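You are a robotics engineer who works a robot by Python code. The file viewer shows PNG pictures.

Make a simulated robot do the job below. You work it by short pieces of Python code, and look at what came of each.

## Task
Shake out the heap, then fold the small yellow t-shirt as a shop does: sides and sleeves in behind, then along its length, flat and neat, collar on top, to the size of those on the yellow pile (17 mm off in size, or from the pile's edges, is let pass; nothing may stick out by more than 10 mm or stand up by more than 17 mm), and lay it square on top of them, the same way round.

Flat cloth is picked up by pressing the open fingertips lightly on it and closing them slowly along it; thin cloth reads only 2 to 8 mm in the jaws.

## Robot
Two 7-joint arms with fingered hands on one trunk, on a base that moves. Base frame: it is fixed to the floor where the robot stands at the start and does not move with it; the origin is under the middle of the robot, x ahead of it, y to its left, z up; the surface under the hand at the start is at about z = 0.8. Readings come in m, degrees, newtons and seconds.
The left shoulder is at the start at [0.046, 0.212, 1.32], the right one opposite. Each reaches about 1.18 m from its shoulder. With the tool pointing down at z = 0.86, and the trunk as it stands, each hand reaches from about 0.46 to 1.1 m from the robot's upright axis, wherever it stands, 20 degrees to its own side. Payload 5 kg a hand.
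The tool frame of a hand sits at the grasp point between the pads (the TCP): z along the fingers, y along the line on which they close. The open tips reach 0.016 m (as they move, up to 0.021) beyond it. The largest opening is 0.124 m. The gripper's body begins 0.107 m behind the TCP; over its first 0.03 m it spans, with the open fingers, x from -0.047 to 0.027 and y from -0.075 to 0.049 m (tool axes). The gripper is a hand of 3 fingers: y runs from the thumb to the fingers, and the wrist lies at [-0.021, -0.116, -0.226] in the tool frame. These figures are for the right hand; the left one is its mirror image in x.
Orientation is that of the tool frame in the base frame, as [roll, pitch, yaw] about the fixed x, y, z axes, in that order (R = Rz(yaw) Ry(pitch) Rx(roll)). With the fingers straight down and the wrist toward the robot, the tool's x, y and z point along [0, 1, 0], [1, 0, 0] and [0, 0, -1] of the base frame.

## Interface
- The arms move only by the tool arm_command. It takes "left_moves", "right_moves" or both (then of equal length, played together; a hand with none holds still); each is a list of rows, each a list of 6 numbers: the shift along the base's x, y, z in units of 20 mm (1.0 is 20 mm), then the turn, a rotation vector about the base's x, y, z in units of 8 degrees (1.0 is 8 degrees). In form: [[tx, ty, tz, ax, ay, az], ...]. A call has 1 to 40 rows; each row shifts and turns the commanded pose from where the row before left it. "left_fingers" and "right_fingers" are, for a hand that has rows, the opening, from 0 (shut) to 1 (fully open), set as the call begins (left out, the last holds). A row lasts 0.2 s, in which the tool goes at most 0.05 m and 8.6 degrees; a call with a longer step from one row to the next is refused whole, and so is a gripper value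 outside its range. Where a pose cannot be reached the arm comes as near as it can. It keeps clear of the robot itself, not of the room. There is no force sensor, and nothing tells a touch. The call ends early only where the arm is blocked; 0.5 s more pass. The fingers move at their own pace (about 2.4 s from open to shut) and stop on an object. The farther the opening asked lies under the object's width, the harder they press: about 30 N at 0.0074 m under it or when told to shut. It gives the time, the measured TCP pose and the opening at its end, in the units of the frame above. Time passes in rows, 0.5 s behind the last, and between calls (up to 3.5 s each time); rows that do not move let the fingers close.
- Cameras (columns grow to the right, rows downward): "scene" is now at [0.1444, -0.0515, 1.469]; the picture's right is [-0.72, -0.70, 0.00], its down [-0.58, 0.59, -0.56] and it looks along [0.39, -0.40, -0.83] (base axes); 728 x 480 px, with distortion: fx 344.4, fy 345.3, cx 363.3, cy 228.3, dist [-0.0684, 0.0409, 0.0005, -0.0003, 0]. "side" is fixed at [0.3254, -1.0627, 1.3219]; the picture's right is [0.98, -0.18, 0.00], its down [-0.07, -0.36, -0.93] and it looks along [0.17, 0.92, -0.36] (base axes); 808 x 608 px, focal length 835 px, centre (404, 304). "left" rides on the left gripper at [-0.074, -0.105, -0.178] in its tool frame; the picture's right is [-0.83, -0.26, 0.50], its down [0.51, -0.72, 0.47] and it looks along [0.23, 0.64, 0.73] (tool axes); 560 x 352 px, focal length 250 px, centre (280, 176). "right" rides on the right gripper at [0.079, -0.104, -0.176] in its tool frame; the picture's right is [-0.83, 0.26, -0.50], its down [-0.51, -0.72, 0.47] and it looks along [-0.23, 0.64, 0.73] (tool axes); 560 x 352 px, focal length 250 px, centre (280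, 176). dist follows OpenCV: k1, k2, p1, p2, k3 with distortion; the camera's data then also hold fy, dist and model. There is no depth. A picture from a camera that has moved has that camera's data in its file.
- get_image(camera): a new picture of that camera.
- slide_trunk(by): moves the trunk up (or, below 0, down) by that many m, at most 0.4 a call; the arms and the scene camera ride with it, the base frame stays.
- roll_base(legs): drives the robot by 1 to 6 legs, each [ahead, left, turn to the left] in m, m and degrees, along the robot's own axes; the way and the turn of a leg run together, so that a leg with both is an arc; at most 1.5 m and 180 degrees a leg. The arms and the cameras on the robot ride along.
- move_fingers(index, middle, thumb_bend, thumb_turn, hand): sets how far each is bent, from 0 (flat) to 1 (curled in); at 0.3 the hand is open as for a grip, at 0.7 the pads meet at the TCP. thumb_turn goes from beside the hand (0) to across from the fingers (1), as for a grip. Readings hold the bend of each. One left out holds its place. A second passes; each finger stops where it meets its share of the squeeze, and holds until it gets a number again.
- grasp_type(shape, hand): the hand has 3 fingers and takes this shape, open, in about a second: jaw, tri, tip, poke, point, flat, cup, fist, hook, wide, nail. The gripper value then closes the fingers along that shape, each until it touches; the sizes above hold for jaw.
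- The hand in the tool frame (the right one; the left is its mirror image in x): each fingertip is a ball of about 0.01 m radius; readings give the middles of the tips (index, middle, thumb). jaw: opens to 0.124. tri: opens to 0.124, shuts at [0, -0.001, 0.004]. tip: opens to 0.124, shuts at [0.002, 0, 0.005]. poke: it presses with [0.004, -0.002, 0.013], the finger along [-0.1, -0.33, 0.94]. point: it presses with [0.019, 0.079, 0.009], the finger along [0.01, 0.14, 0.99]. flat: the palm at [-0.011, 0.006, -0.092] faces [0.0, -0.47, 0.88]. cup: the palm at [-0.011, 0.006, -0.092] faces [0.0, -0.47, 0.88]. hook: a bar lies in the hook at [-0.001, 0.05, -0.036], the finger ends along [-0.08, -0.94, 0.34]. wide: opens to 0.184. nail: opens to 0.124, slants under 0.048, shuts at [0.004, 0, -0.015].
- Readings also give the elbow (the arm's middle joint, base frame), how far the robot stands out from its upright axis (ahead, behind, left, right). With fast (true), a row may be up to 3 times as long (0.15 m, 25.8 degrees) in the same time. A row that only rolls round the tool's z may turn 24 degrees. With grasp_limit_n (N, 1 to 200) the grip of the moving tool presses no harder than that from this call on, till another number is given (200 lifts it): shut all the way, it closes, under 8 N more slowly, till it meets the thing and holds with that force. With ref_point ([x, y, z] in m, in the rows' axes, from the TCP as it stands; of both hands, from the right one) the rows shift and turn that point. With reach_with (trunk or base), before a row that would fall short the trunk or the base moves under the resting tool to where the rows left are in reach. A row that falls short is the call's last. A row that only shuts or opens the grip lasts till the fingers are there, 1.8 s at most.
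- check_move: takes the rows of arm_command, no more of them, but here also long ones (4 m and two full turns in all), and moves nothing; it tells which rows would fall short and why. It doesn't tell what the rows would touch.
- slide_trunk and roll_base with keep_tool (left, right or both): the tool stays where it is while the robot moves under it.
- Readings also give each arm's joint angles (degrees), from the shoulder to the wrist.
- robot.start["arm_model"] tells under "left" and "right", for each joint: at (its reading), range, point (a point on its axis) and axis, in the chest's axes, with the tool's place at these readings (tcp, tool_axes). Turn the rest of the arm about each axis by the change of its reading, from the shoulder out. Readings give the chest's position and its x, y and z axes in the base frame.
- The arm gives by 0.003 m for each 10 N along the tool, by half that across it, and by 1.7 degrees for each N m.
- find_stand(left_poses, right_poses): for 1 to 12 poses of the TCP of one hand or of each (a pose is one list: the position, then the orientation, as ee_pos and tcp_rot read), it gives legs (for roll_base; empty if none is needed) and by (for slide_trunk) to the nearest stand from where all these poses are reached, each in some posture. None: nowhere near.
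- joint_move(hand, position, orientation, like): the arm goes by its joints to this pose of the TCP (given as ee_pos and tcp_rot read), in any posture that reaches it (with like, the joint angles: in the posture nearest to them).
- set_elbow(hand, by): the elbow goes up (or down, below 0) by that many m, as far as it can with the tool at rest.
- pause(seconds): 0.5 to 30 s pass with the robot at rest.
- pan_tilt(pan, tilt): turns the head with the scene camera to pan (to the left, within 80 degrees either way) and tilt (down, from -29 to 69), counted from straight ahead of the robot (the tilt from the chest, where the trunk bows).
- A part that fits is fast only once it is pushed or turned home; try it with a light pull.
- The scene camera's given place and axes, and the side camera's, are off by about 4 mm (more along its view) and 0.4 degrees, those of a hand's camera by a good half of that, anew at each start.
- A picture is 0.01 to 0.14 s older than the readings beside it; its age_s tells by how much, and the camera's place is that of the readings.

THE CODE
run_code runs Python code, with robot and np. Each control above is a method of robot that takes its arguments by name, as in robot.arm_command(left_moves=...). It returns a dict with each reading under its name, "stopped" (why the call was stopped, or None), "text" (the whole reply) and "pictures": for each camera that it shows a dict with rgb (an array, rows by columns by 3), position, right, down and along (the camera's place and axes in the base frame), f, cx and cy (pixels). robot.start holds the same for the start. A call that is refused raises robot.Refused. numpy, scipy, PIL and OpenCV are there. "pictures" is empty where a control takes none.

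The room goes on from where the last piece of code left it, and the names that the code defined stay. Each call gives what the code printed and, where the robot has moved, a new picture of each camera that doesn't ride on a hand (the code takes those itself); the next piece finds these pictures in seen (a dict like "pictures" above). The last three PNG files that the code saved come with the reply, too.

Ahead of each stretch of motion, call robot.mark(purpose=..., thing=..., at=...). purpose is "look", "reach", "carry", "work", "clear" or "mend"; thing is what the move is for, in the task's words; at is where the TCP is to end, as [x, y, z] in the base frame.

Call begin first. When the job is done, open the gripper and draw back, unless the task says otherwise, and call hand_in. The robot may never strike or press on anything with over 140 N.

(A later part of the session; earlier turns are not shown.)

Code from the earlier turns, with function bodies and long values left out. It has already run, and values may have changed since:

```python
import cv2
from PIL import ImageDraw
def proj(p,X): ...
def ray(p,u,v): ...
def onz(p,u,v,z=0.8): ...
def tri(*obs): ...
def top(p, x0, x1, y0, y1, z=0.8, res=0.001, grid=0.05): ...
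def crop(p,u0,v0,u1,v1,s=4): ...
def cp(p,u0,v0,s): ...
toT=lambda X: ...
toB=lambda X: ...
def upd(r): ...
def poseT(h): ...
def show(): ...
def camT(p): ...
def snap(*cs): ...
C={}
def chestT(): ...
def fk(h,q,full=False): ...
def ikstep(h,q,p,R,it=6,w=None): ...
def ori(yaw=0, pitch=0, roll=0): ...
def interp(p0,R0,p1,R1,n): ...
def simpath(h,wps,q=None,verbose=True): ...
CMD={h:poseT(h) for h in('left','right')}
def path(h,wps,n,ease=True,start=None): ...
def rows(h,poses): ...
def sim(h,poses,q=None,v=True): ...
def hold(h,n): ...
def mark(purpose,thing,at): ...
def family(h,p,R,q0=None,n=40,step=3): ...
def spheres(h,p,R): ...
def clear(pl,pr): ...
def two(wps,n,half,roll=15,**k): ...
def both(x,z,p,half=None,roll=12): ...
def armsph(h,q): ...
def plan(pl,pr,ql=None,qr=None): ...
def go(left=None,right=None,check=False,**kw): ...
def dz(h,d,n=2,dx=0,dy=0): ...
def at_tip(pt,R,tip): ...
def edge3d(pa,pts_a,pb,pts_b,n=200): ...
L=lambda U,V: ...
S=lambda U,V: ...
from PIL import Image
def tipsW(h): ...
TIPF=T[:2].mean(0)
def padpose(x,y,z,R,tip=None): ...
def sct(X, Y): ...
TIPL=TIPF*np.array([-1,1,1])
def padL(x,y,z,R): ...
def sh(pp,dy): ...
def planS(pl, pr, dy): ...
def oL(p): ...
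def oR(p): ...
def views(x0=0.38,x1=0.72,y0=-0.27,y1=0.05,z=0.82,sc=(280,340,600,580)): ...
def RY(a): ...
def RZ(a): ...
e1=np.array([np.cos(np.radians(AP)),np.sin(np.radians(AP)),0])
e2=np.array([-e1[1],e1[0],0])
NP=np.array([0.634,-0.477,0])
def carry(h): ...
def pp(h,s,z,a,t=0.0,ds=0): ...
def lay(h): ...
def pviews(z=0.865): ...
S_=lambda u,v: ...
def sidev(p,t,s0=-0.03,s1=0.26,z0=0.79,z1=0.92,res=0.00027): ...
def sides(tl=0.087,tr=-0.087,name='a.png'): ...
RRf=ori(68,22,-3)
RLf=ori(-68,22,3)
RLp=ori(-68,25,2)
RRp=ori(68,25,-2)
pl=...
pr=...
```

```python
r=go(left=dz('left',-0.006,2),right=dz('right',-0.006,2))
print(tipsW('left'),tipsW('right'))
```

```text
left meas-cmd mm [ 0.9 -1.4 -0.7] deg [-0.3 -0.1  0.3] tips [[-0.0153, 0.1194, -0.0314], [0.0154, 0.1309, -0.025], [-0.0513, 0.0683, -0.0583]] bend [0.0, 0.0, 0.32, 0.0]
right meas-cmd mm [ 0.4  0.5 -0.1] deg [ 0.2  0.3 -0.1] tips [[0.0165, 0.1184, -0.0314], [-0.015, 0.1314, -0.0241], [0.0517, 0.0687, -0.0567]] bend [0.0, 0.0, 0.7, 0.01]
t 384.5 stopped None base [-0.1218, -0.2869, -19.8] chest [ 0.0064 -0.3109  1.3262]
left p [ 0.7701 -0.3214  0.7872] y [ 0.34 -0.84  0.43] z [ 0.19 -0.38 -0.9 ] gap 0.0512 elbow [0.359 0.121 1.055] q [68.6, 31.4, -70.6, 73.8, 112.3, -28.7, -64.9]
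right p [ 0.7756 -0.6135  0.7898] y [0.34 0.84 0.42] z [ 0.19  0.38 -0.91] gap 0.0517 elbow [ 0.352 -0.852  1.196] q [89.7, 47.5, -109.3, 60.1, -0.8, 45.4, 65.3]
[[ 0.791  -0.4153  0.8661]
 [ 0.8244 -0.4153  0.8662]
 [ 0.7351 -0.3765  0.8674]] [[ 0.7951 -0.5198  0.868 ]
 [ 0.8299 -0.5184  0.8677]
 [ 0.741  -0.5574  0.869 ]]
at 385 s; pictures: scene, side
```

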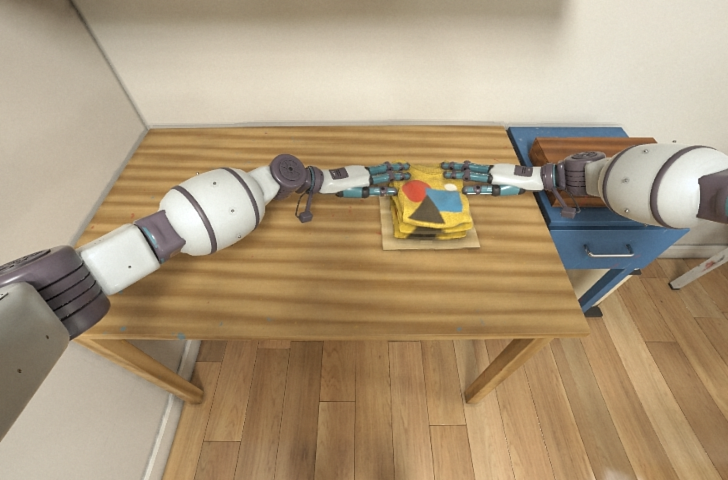

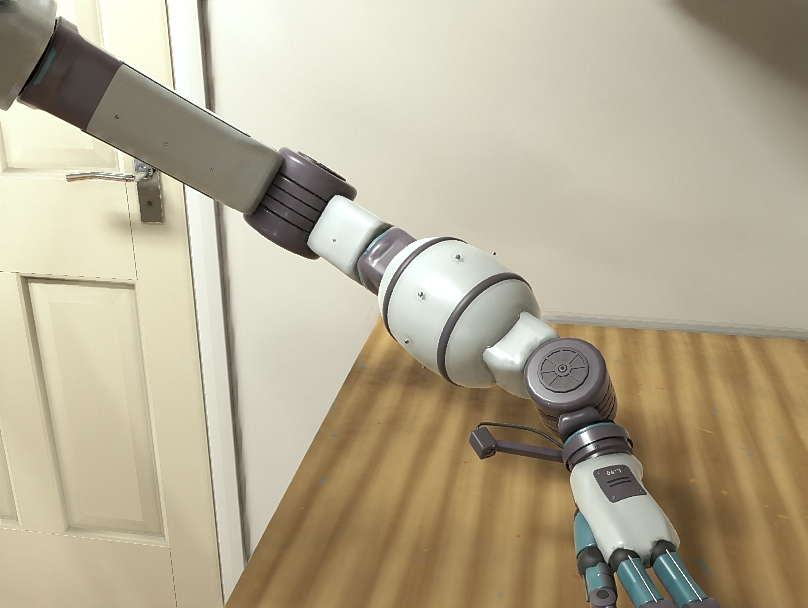

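```python
def pat(h,x,y,z,R,start,zl=0.905,n=7,nh=2):
    f=padL if h=='left' else padpose; tip=TIPL if h=='left' else TIPF
    p0=start[0]+start[1]@tip
    a=path(h,[f(p0[0],p0[1],zl-0.012,R),f((p0[0]+x)/2,(p0[1]+y)/2,zl,R),f(x,y,zl-0.012,R),f(x,y,z,R)],n,start=start)
    return a+[a[-1]]*nh
mark('work','small yellow t-shirt',padL(0.74,-0.44,0.86,RLp)[0])
pl=dz('left',-0.004,1); pr=dz('right',-0.004,1); pl+=[pl[-1]]*3; pr+=[pr[-1]]*3
pl+=pat('left',0.740,-0.440,0.860,RLp,pl[-1],zl=0.912,n=9); pr+=pat('right',0.746,-0.503,0.862,RRp,pr[-1],zl=0.912,n=9)
plan(pl,pr)
r=go(left=pl,right=pr)
pviews(); print(tipsW('left'),tipsW('right')); sides(name='c.png')
```

```text
arm-arm 0.184  maxY 0.230 elbowY 0.165 table 0.043 under shelf z 1.05 err 0.0000 q6 -29 
   ql [ 69.  36. -78.  85. 104. -20. -53.] qr [  89.   55. -110.   75.   -1.   37.   63.] elbows [0.35 0.15 1.07] [ 0.31 -0.89  1.21]
left meas-cmd mm [ 0.6 -1.6  1.3] deg [-0.8 -0.2  0.3] tips [[-0.0158, 0.1193, -0.0316], [0.0145, 0.1318, -0.0249], [-0.0513, 0.0697, -0.0578]] bend [0.0, 0.0, 0.32, 0.0]
right meas-cmd mm [1.2 1.1 2.4] deg [ 0.7  0.2 -0. ] tips [[0.0164, 0.1197, -0.0324], [-0.0148, 0.132, -0.0261], [0.0517, 0.0687, -0.0567]] bend [0.0, 0.0, 0.7, 0.0]
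t 387.8 stopped None base [-0.1218, -0.2869, -19.8] chest [ 0.0064 -0.3108  1.3264]
left p [ 0.7038 -0.3467  0.7842] y [ 0.34 -0.83  0.44] z [ 0.2  -0.39 -0.9 ] gap 0.0515 elbow [0.343 0.15  1.062] q [68.5, 35.5, -77.4, 85.2, 104.5, -19.9, -53.5]
right p [ 0.7104 -0.5969  0.7873] y [0.34 0.83 0.43] z [ 0.19  0.39 -0.9 ] gap 0.0515 elbow [ 0.31  -0.893  1.207] q [89.1, 54.6, -109.4, 74.5, -0.8, 37.7, 62.7]
[[ 0.724  -0.4399  0.8641]
 [ 0.7575 -0.441   0.8644]
 [ 0.6693 -0.4024  0.865 ]] [[ 0.73   -0.5032  0.8678]
 [ 0.7641 -0.5026  0.8682]
 [ 0.6755 -0.5415  0.8668]]
at 388 s; pictures: scene, side, b.png, a.png, c.png
```

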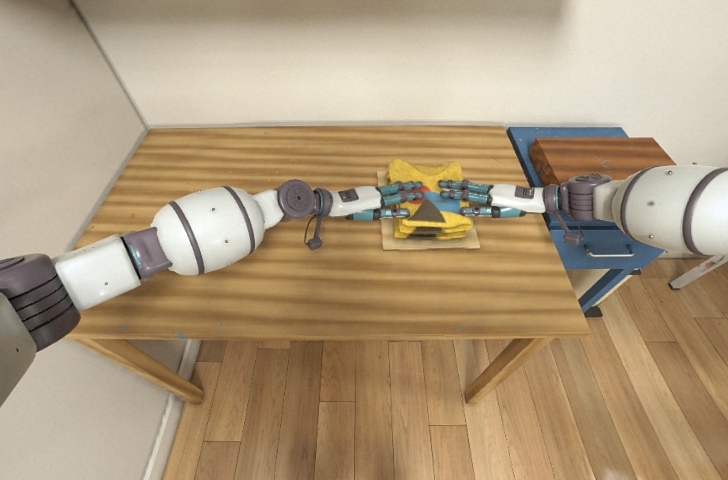

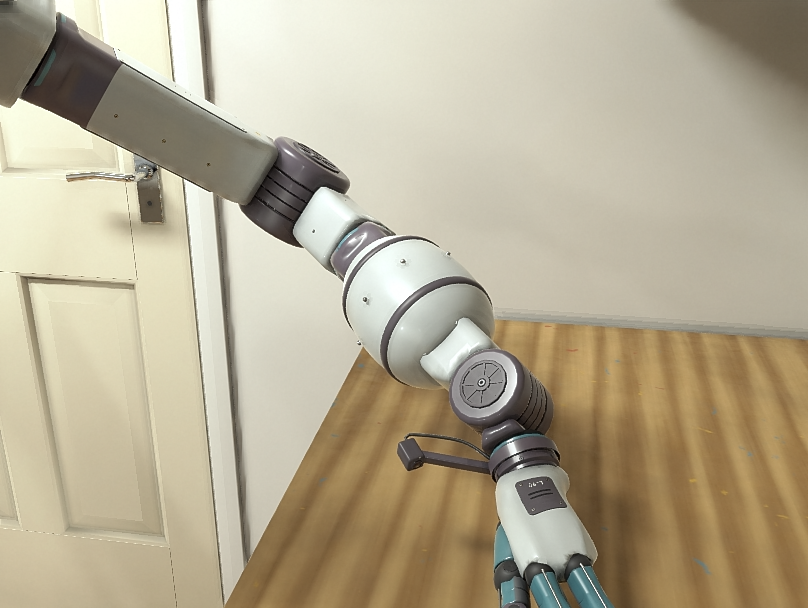

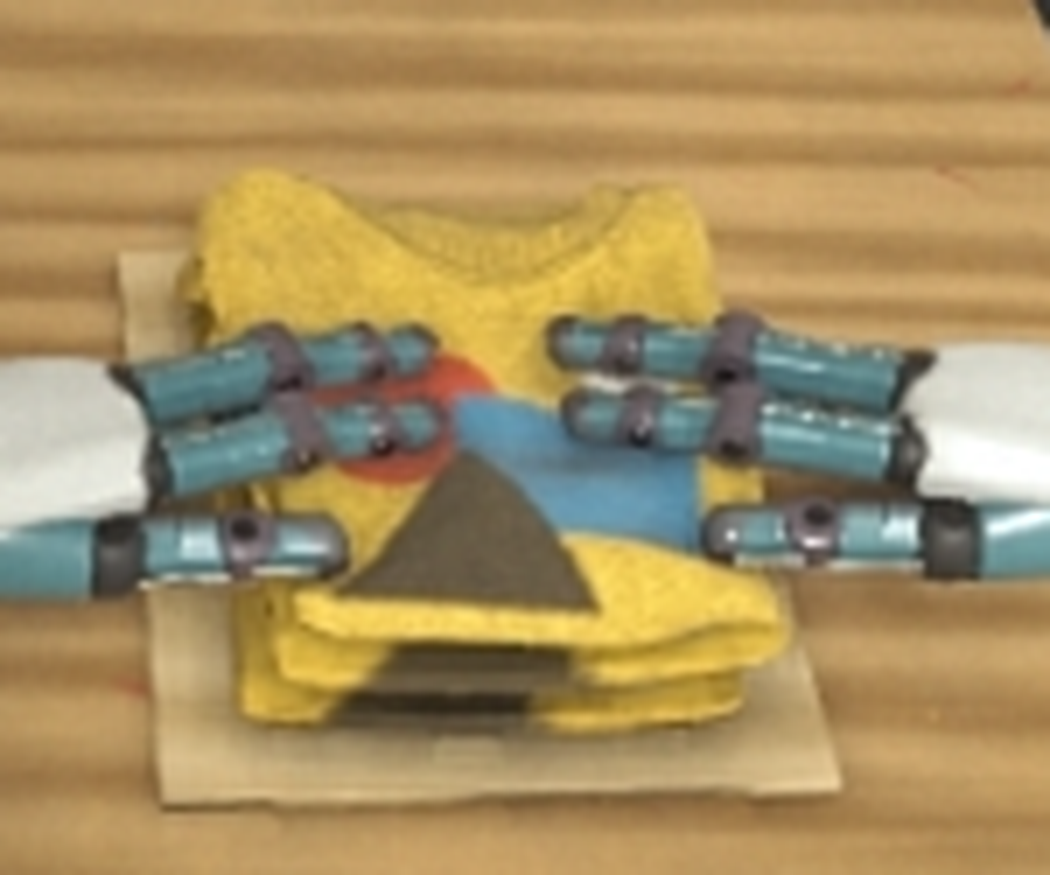

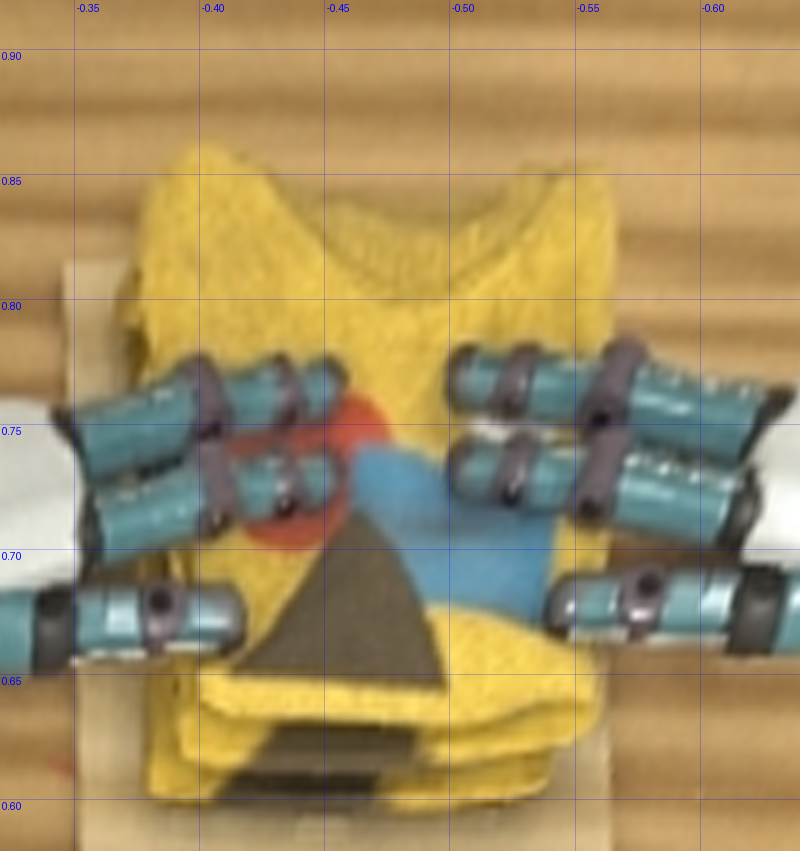

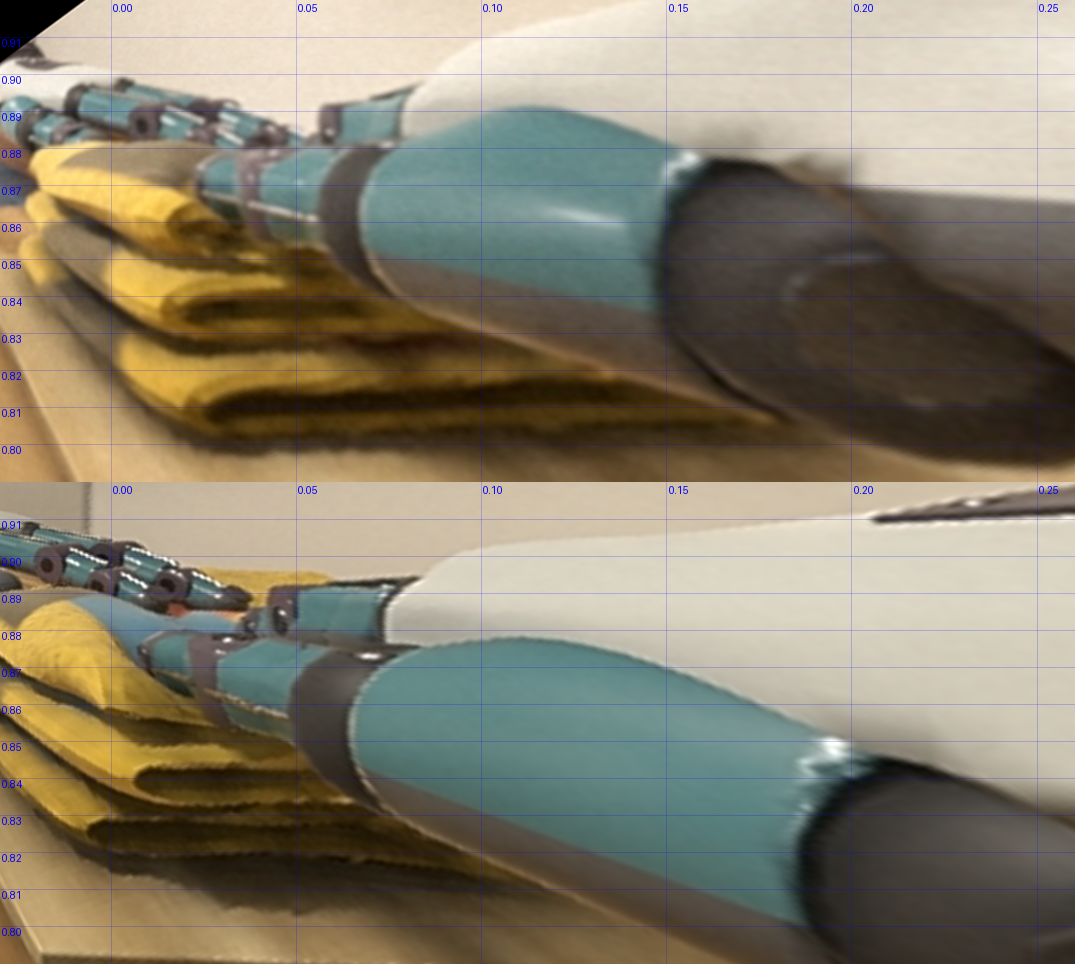

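```python
pl=pat('left',0.670,-0.445,0.858,RLp,CMD['left'],zl=0.905,n=8,nh=3); pr=pat('right',0.675,-0.505,0.860,RRp,CMD['right'],zl=0.905,n=8,nh=3)
r=go(left=pl,right=pr)
print(tipsW('left'),tipsW('right'))
def camat(h,pose):
    p,R=pose
    if h=='left': o,r_,d,a=[-0.074,-0.105,-0.178],[-0.83,-0.26,0.50],[0.51,-0.72,0.47],[0.23,0.64,0.73]
    else: o,r_,d,a=[0.079,-0.104,-0.176],[-0.83,0.26,-0.50],[-0.51,-0.72,0.47],[-0.23,0.64,0.73]
    return dict(position=p+R@o,right=R@r_,down=R@d,along=R@a,f=250,cx=280,cy=176)
PC=[(0.635,-0.39,0.88),(0.645,-0.565,0.88),(0.86,-0.55,0.88),(0.85,-0.375,0.88),(0.85,-0.375,0.84),(0.85,-0.555,0.84)]
for x,y,z,yw,pt in [(0.815,-0.315,0.866,-72,22),(0.86,-0.30,0.87,-66,30),(0.87,-0.29,0.88,-62,34),(0.84,-0.27,0.88,-55,34)]:
    c=camat('left',padL(x,y,z,ori(yw,pt,3))); print(x,y,z,yw,pt,c['position'].round(3),proj(c,PC).round(0).tolist())
```

```text
left meas-cmd mm [ 0.1 -1.9  0.5] deg [-0.6 -0.3  0.4] tips [[-0.0157, 0.1193, -0.031], [0.0163, 0.1321, -0.027], [-0.0513, 0.0697, -0.0578]] bend [0.0, 0.0, 0.32, 0.0]
right meas-cmd mm [0.4 0.7 2.5] deg [ 0.9 -0.1 -0.1] tips [[0.0161, 0.1209, -0.0326], [-0.0159, 0.1332, -0.0262], [0.0517, 0.0687, -0.0567]] bend [0.0, 0.0, 0.7, 0.0]
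t 390.5 stopped None base [-0.1218, -0.2869, -19.8] chest [ 0.0062 -0.3111  1.3263]
left p [ 0.6333 -0.352   0.7814] y [ 0.34 -0.83  0.43] z [ 0.2  -0.39 -0.9 ] gap 0.0512 elbow [0.345 0.185 1.1  ] q [74.2, 40.5, -91.3, 96.1, 88.6, -8.6, -32.3]
right p [ 0.6386 -0.5992  0.7854] y [0.34 0.83 0.44] z [ 0.19  0.39 -0.9 ] gap 0.052 elbow [ 0.261 -0.929  1.218] q [87.9, 61.8, -110.0, 86.0, 0.0, 32.8, 58.4]
[[ 0.6536 -0.4456  0.8605]
 [ 0.6882 -0.4452  0.8635]
 [ 0.5986 -0.408   0.862 ]] [[ 0.6586 -0.505   0.8671]
 [ 0.6935 -0.5048  0.8676]
 [ 0.6034 -0.544   0.8649]]
0.815 -0.315 0.866 -72 22 [ 0.655 -0.085  0.916] [[391.0, -18.0], [370.0, -21.0], [259.0, 68.0], [229.0, 106.0], [248.0, 129.0], [277.0, 82.0]]
0.86 -0.3 0.87 -66 30 [ 0.675 -0.084  0.882] [[460.0, -64.0], [431.0, -42.0], [303.0, 60.0], [267.0, 89.0], [286.0, 114.0], [320.0, 75.0]]
0.87 -0.29 0.88 -62 34 [ 0.67  -0.087  0.873] [[492.0, -73.0], [463.0, -47.0], [324.0, 62.0], [285.0, 90.0], [303.0, 115.0], [342.0, 77.0]]
0.84 -0.27 0.88 -55 34 [ 0.617 -0.093  0.873] [[465.0, -53.0], [467.0, -50.0], [330.0, 57.0], [283.0, 92.0], [300.0, 115.0], [347.0, 72.0]]
at 391 s; pictures: scene, side
```

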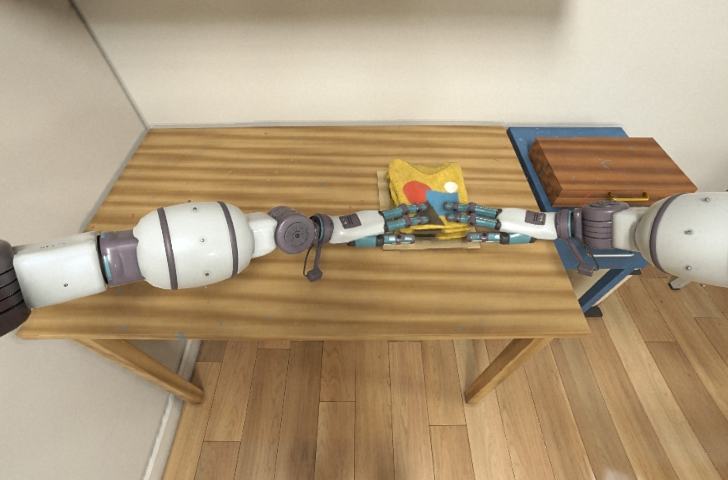

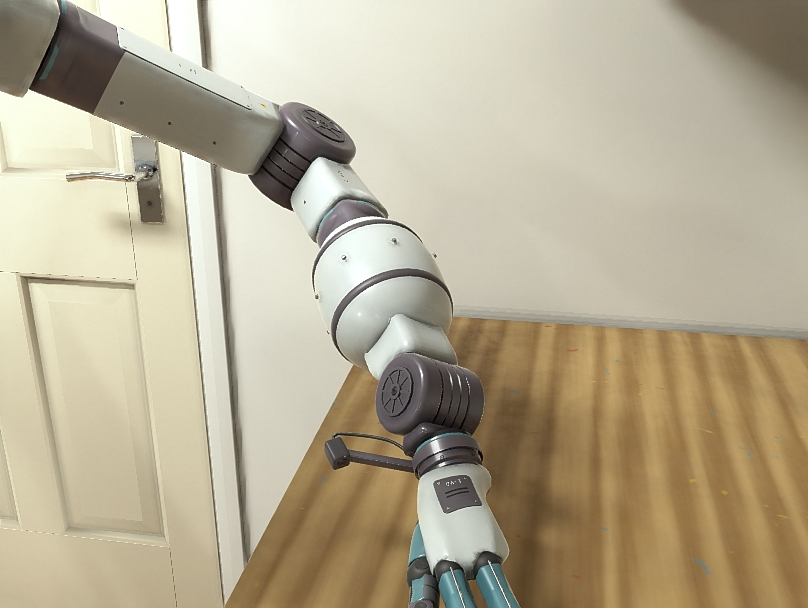

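```python
PCr=[(0.635,-0.39,0.88),(0.645,-0.565,0.88),(0.86,-0.55,0.88),(0.85,-0.375,0.88),(0.85,-0.375,0.84),(0.85,-0.555,0.84)]
for x,y,z,yw,pt in [(0.76,-0.32,0.95,-68,42),(0.78,-0.32,0.96,-68,45),(0.80,-0.32,0.97,-68,48),(0.78,-0.33,0.96,-60,45),(0.76,-0.33,0.97,-60,48)]:
    po=padL(x,y,z,ori(yw,pt,2)); c=camat('left',po); print(x,y,z,yw,pt,c['position'].round(3),proj(c,PC).round(0).tolist())
    po2=padpose(x,-0.945-y,z,ori(-yw,pt,-2)); c=camat('right',po2); print('      R',c['position'].round(3),proj(c,PC).round(0).tolist())
    pl=path('left',[padL(0.675,-0.435,0.90,ori(-68,28,2)),po],10); pr=path('right',[padpose(0.68,-0.515,0.90,ori(68,28,-2)),po2],10); plan(pl,pr)
```

```text
0.76 -0.32 0.95 -68 42 [ 0.586 -0.099  0.907] [[387.0, 101.0], [394.0, 86.0], [294.0, 150.0], [252.0, 185.0], [267.0, 206.0], [309.0, 163.0]]
      R [ 0.582 -0.842  0.906] [[164.0, 84.0], [187.0, 110.0], [309.0, 183.0], [261.0, 146.0], [251.0, 161.0], [292.0, 203.0]]
arm-arm 0.185  maxY 0.267 elbowY 0.202 table 0.053 under shelf z 0.00 err 0.0000 q6 -35 
   ql [ 53.  38. -50.  82. 130. -35. -87.] qr [  83.   56. -101.   58.   11.   63.   55.] elbows [0.27 0.17 1.01] [ 0.29 -0.9   1.19]
0.78 -0.32 0.96 -68 45 [ 0.607 -0.101  0.902] [[413.0, 98.0], [413.0, 88.0], [307.0, 155.0], [265.0, 188.0], [280.0, 211.0], [323.0, 168.0]]
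      R [ 0.603 -0.84   0.902] [[144.0, 86.0], [162.0, 108.0], [296.0, 187.0], [248.0, 151.0], [237.0, 167.0], [278.0, 208.0]]
arm-arm 0.186  maxY 0.266 elbowY 0.201 table 0.054 under shelf z 0.94 err 0.0000 q6 -39 
   ql [ 53.  35. -47.  77. 132. -39. -91.] qr [  83.   53. -100.   53.   13.   66.   55.] elbows [0.28 0.15 1.  ] [ 0.31 -0.88  1.17]
0.8 -0.32 0.97 -68 48 [ 0.628 -0.105  0.899] [[442.0, 94.0], [434.0, 90.0], [321.0, 160.0], [279.0, 192.0], [294.0, 216.0], [337.0, 174.0]]
      R [ 0.624 -0.836  0.898] [[122.0, 87.0], [134.0, 104.0], [282.0, 191.0], [234.0, 156.0], [223.0, 172.0], [264.0, 213.0]]
arm-arm 0.187  maxY 0.266 elbowY 0.201 table 0.055 under shelf z 0.97 err 0.0000 q6 -42 
   ql [ 54.  32. -44.  73. 134. -42. -94.] qr [ 82.  49. -99.  46.  14.  70.  55.] elbows [0.29 0.13 0.99] [ 0.33 -0.86  1.16]
0.78 -0.33 0.96 -60 45 [ 0.578 -0.138  0.902] [[419.0, 98.0], [434.0, 76.0], [319.0, 148.0], [268.0, 187.0], [283.0, 209.0], [335.0, 161.0]]
      R [ 0.575 -0.803  0.902] [[122.0, 74.0], [160.0, 109.0], [291.0, 184.0], [235.0, 143.0], [224.0, 160.0], [274.0, 206.0]]
arm-arm 0.185  maxY 0.269 elbowY 0.204 table 0.053 under shelf z 0.88 err 0.0000 q6 -26 
   ql [ 49.  36. -46.  85. 126. -26. -84.] qr [ 80.  58. -97.  65.  17.  53.  51.] elbows [0.25 0.16 0.99] [ 0.27 -0.91  1.18]
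0.76 -0.33 0.97 -60 48 [ 0.56  -0.141  0.899] [[404.0, 118.0], [427.0, 95.0], [318.0, 162.0], [265.0, 200.0], [279.0, 222.0], [333.0, 175.0]]
      R [ 0.557 -0.8    0.898] [[130.0, 93.0], [174.0, 129.0], [294.0, 198.0], [236.0, 157.0], [226.0, 174.0], [278.0, 219.0]]
arm-arm 0.185  maxY 0.269 elbowY 0.204 table 0.052 under shelf z 0.00 err 0.0000 q6 -27 
   ql [ 46.  35. -43.  88. 128. -27. -87.] qr [ 78.  60. -95.  68.  20.  54.  48.] elbows [0.23 0.16 0.97] [ 0.26 -0.92  1.18]
at 391 s; pictures: none, as the robot has not moved
```

```python
po=padL(0.80,-0.325,0.968,ori(-62,46,2)); po2=padpose(0.80,-0.62,0.972,ori(60,46,-2))
pl=path('left',[padL(0.673,-0.440,0.895,ori(-68,27,2)),po],11); pr=path('right',[padpose(0.678,-0.51,0.895,ori(68,27,-2)),po2],11); plan(pl,pr)
mark('clear','small yellow t-shirt',po[0])
r=go(left=pl,right=pr)
pviews(); sides(name='c.png'); print(C['left']['position'],C['right']['position'])
```

```text
arm-arm 0.183  maxY 0.267 elbowY 0.202 table 0.053 under shelf z 0.98 err 0.0000 q6 -32 
   ql [ 52.  34. -45.  80. 129. -32. -87.] qr [ 81.  56. -97.  61.  17.  55.  53.] elbows [0.27 0.15 0.99] [ 0.29 -0.9   1.18]
left meas-cmd mm [ 1.3 -1.4 -1.3] deg [-0.1  0.2  0.2] tips [[-0.0161, 0.1177, -0.0299], [0.0154, 0.1308, -0.0236], [-0.0513, 0.0697, -0.0578]] bend [0.0, 0.0, 0.32, 0.0]
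right meas-cmd mm [ 1.1  0.9 -1. ] deg [-0.   0.2  0.3] tips [[0.0162, 0.1194, -0.0297], [-0.0154, 0.131, -0.024], [0.0517, 0.0687, -0.0567]] bend [0.0, 0.0, 0.7, 0.0]
t 393.2 stopped None base [-0.1218, -0.2869, -19.8] chest [ 0.0072 -0.3107  1.3264]
left p [ 0.7709 -0.2662  0.8582] y [ 0.33 -0.61  0.72] z [ 0.37 -0.62 -0.69] gap 0.051 elbow [0.27  0.143 0.986] q [51.3, 33.4, -44.5, 79.9, 127.9, -31.5, -86.8]
right p [ 0.7687 -0.6782  0.8625] y [0.35 0.6  0.72] z [ 0.38  0.61 -0.7 ] gap 0.0512 elbow [ 0.289 -0.898  1.18 ] q [81.4, 55.8, -97.2, 61.0, 16.8, 55.3, 52.8]
[ 0.6018 -0.1267  0.9043] [ 0.5861 -0.8078  0.9178]
at 393 s; pictures: scene, side, b.png, a.png, c.png
```

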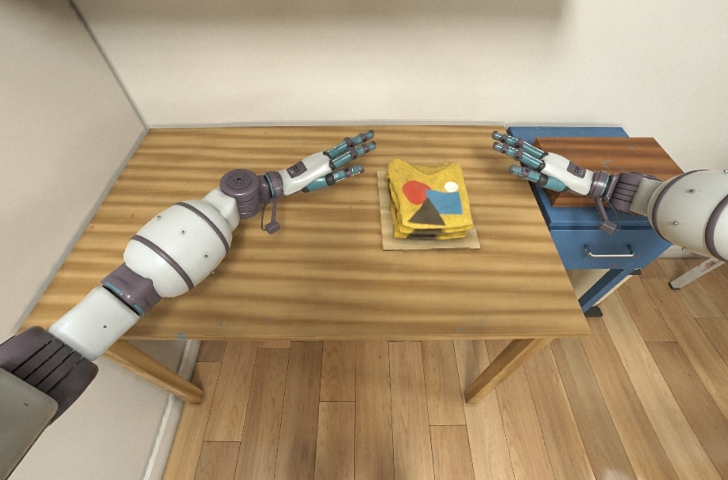

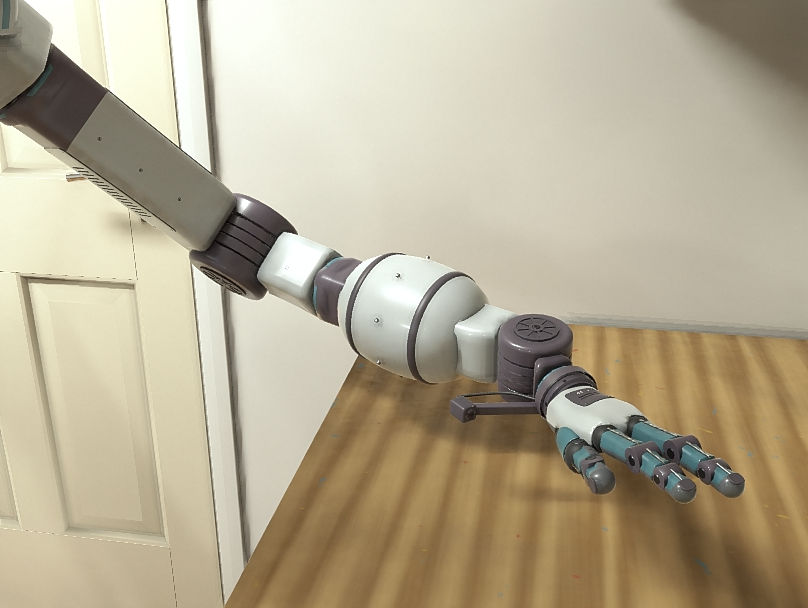

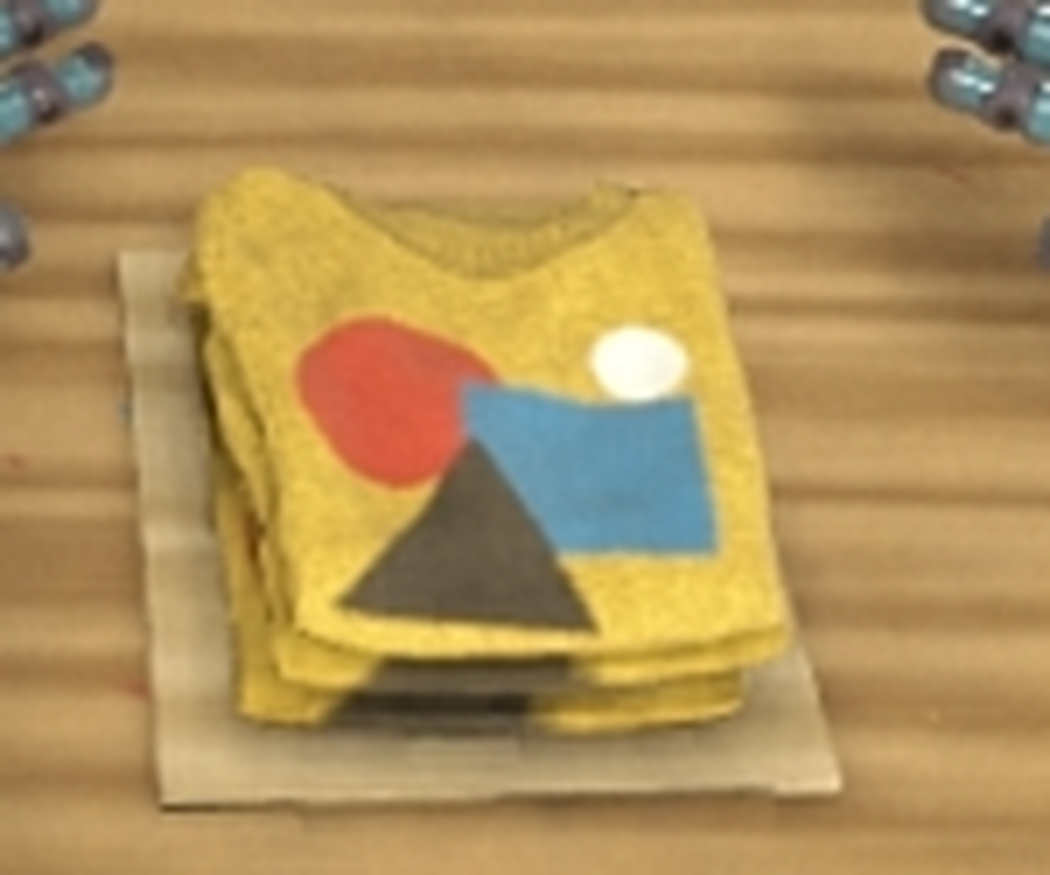

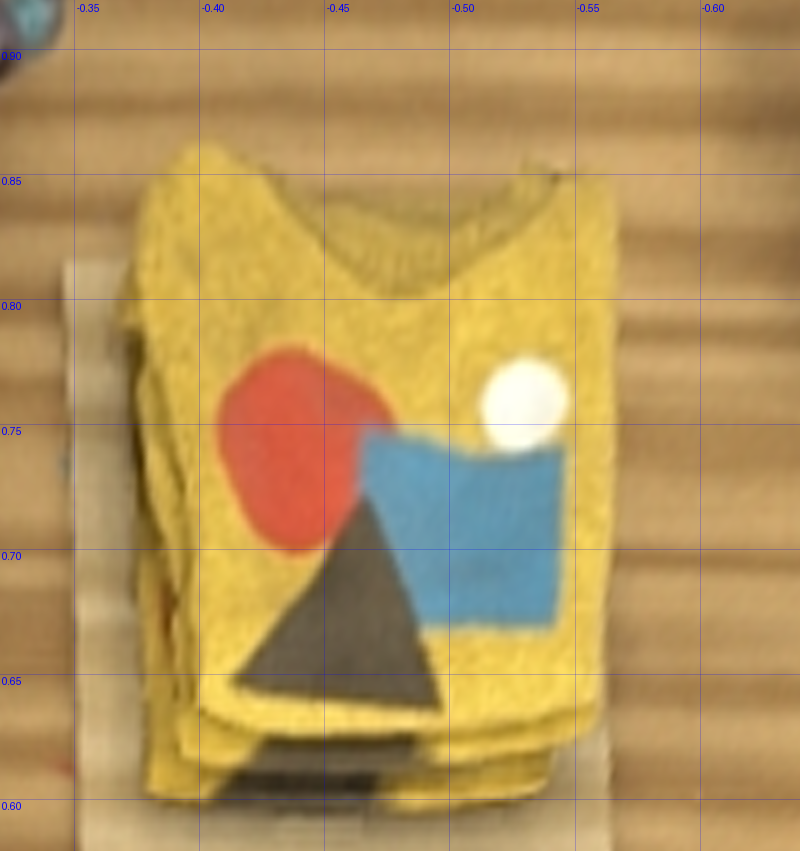

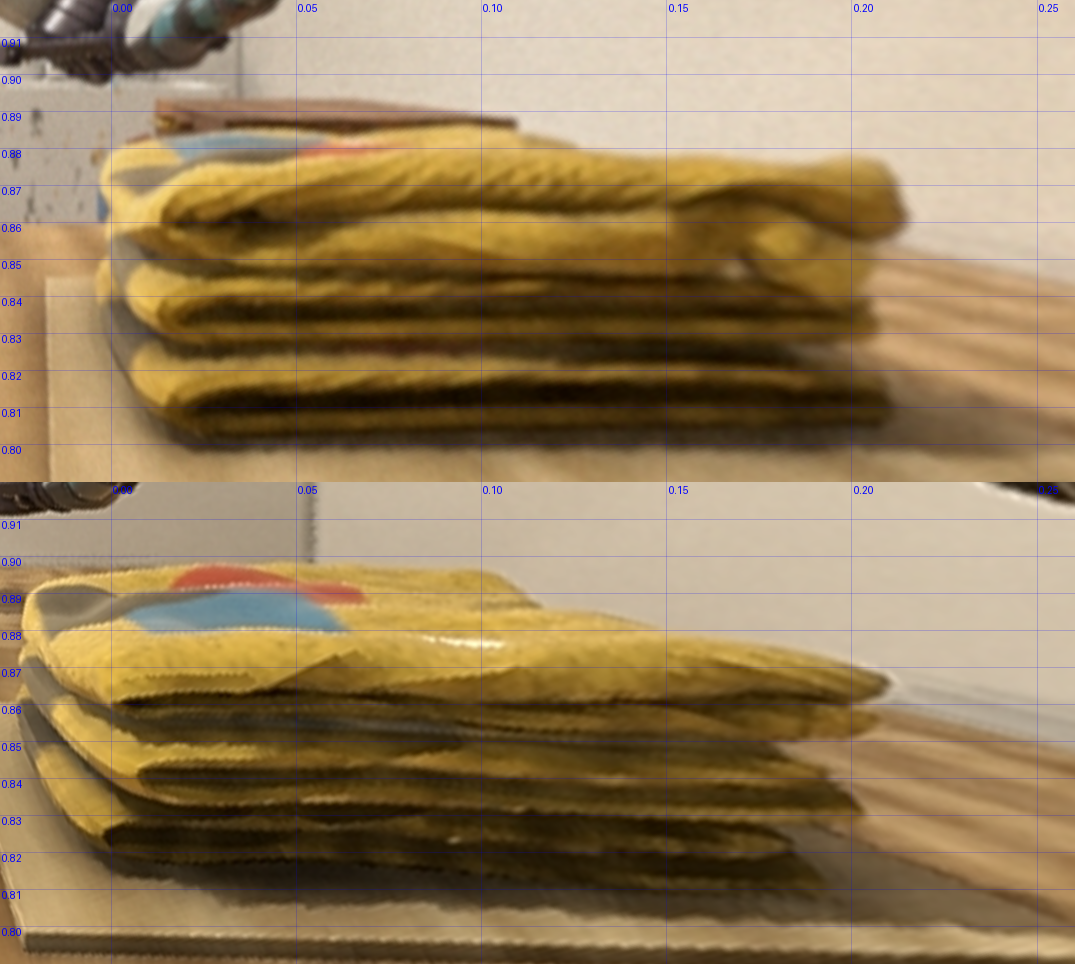

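```python
def avg(cam,n=6):
    ims=[]
    for i in range(n): snap(cam); ims.append(C[cam]['rgb'].astype(float))
    C[cam]['rgb']=np.clip(np.mean(ims,0),0,255).astype(np.uint8)
for c in ('scene','left','right'): avg(c)
crop(C['left'],260,80,460,240,5).save('a.png'); crop(C['right'],100,80,310,240,5).save('b.png'); crop(C['scene'],375,150,485,250,10).save('c.png')
```

```text
at 393 s; pictures: a.png, b.png, c.png
```

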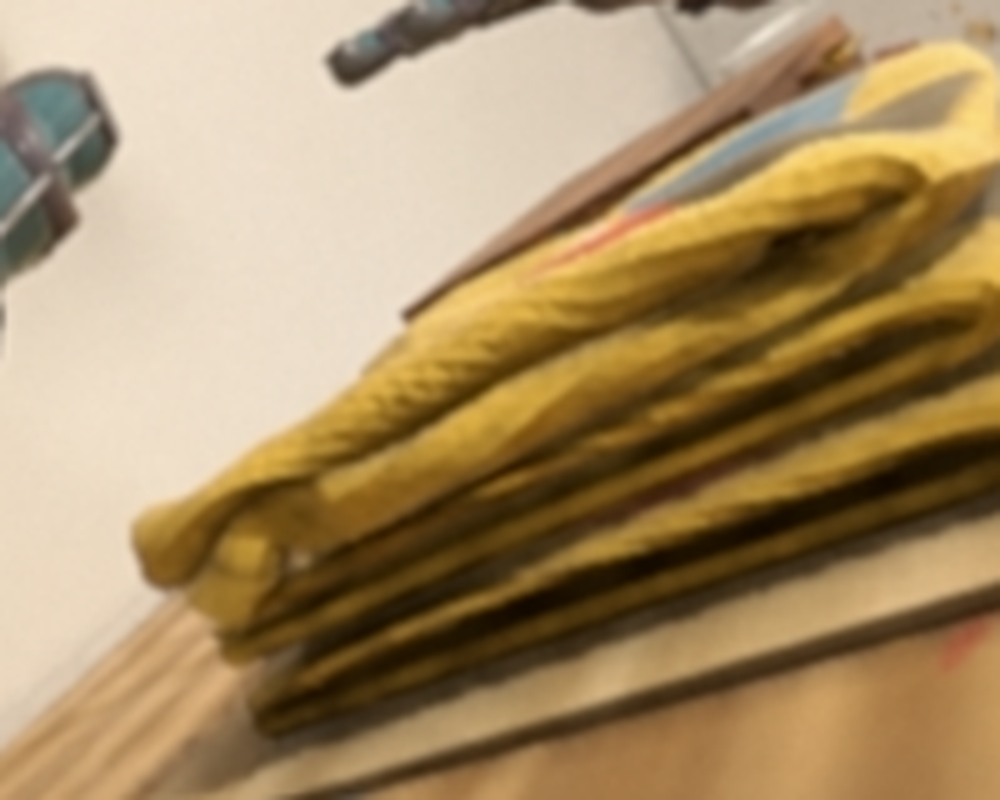

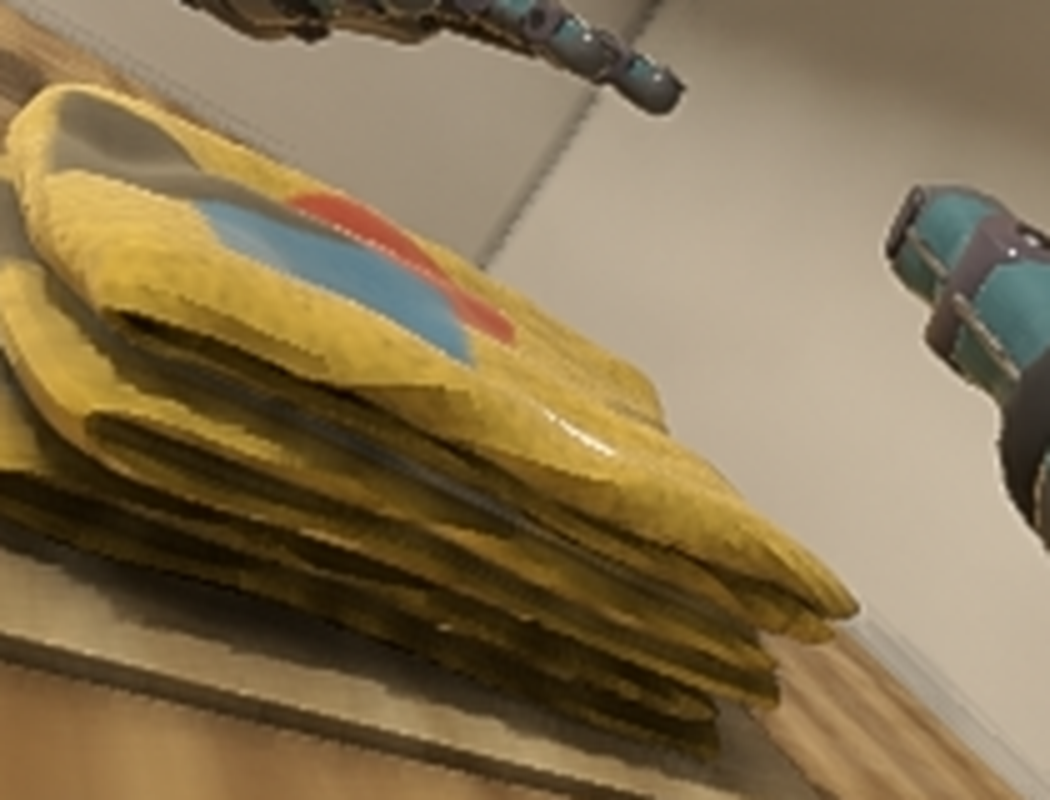

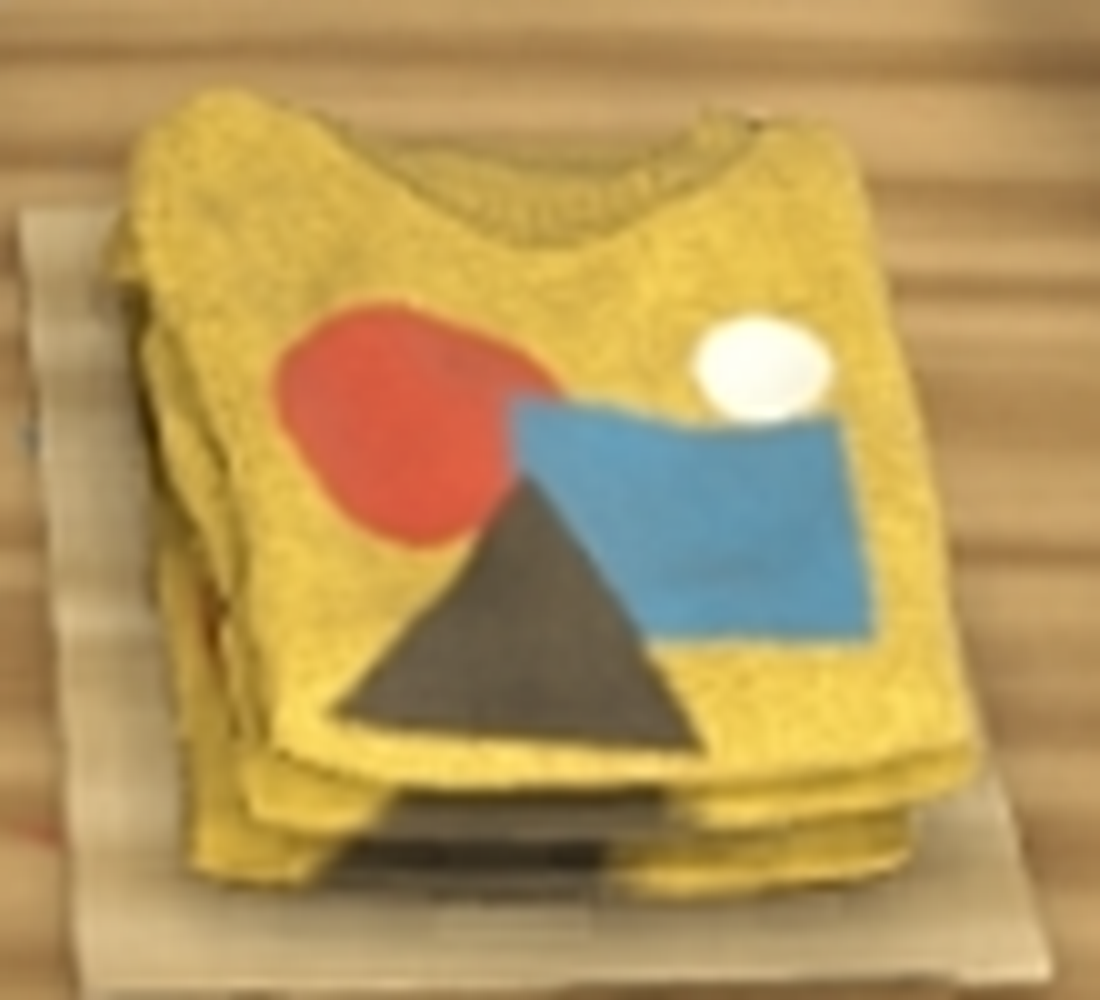

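```python
RLf=ori(-68,23,3); RRf=ori(68,22,-3)
pl=path('left',[padL(0.785,-0.385,0.915,RLf),padL(0.783,-0.398,0.880,RLf)],9)
pr=path('right',[padpose(0.795,-0.595,0.89,RRf),padpose(0.793,-0.574,0.870,RRf)],9)
pl+=path('left',[padL(0.782,-0.384,0.880,RLf)],5,ease=False,start=pl[-1]); pr+=path('right',[padpose(0.792,-0.554,0.870,RRf)],5,ease=False,start=pr[-1])
plan(pl,pr)
mark('work','small yellow t-shirt',pl[-1][0])
r=go(left=pl,right=pr)
pviews(); print(tipsW('left'),tipsW('right')); sides(name='c.png')
```

```text
arm-arm 0.293  maxY 0.244 elbowY 0.179 table 0.062 under shelf z 0.98 err 0.0000 q6 -31 
   ql [ 70.  38. -73.  82. 107. -28. -57.] qr [  93.   52. -112.   65.   -3.   44.   66.] elbows [0.34 0.17 1.08] [ 0.33 -0.88  1.22]
left meas-cmd mm [ 0.5 -1.  -1.4] deg [ 0.2 -0.2  0.1] tips [[-0.0161, 0.1177, -0.0299], [0.0154, 0.1308, -0.0236], [-0.0513, 0.0697, -0.0578]] bend [0.0, 0.0, 0.32, 0.0]
right meas-cmd mm [ 1.   0.2 -0.7] deg [-0.   0.2  0. ] tips [[0.0162, 0.1194, -0.0297], [-0.0154, 0.131, -0.024], [0.0517, 0.0687, -0.0567]] bend [0.0, 0.0, 0.7, 0.0]
t 396.4 stopped None base [-0.1218, -0.2869, -19.8] chest [ 0.0066 -0.3109  1.3265]
left p [ 0.7451 -0.2875  0.8051] y [ 0.35 -0.85  0.39] z [ 0.2  -0.34 -0.92] gap 0.051 elbow [0.344 0.164 1.077] q [69.8, 37.4, -73.0, 81.8, 106.2, -27.3, -56.8]
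right p [ 0.7552 -0.6526  0.7976] y [0.35 0.86 0.37] z [ 0.19  0.33 -0.93] gap 0.0512 elbow [ 0.331 -0.878  1.217] q [92.2, 51.8, -111.5, 64.2, -4.1, 43.9, 66.6]
[[ 0.7651 -0.3843  0.8775]
 [ 0.7998 -0.3851  0.8784]
 [ 0.7107 -0.3477  0.8827]] [[ 0.7764 -0.5532  0.8689]
 [ 0.8106 -0.5538  0.8694]
 [ 0.7211 -0.5917  0.8734]]
at 396 s; pictures: scene, side, b.png, a.png, c.png
```

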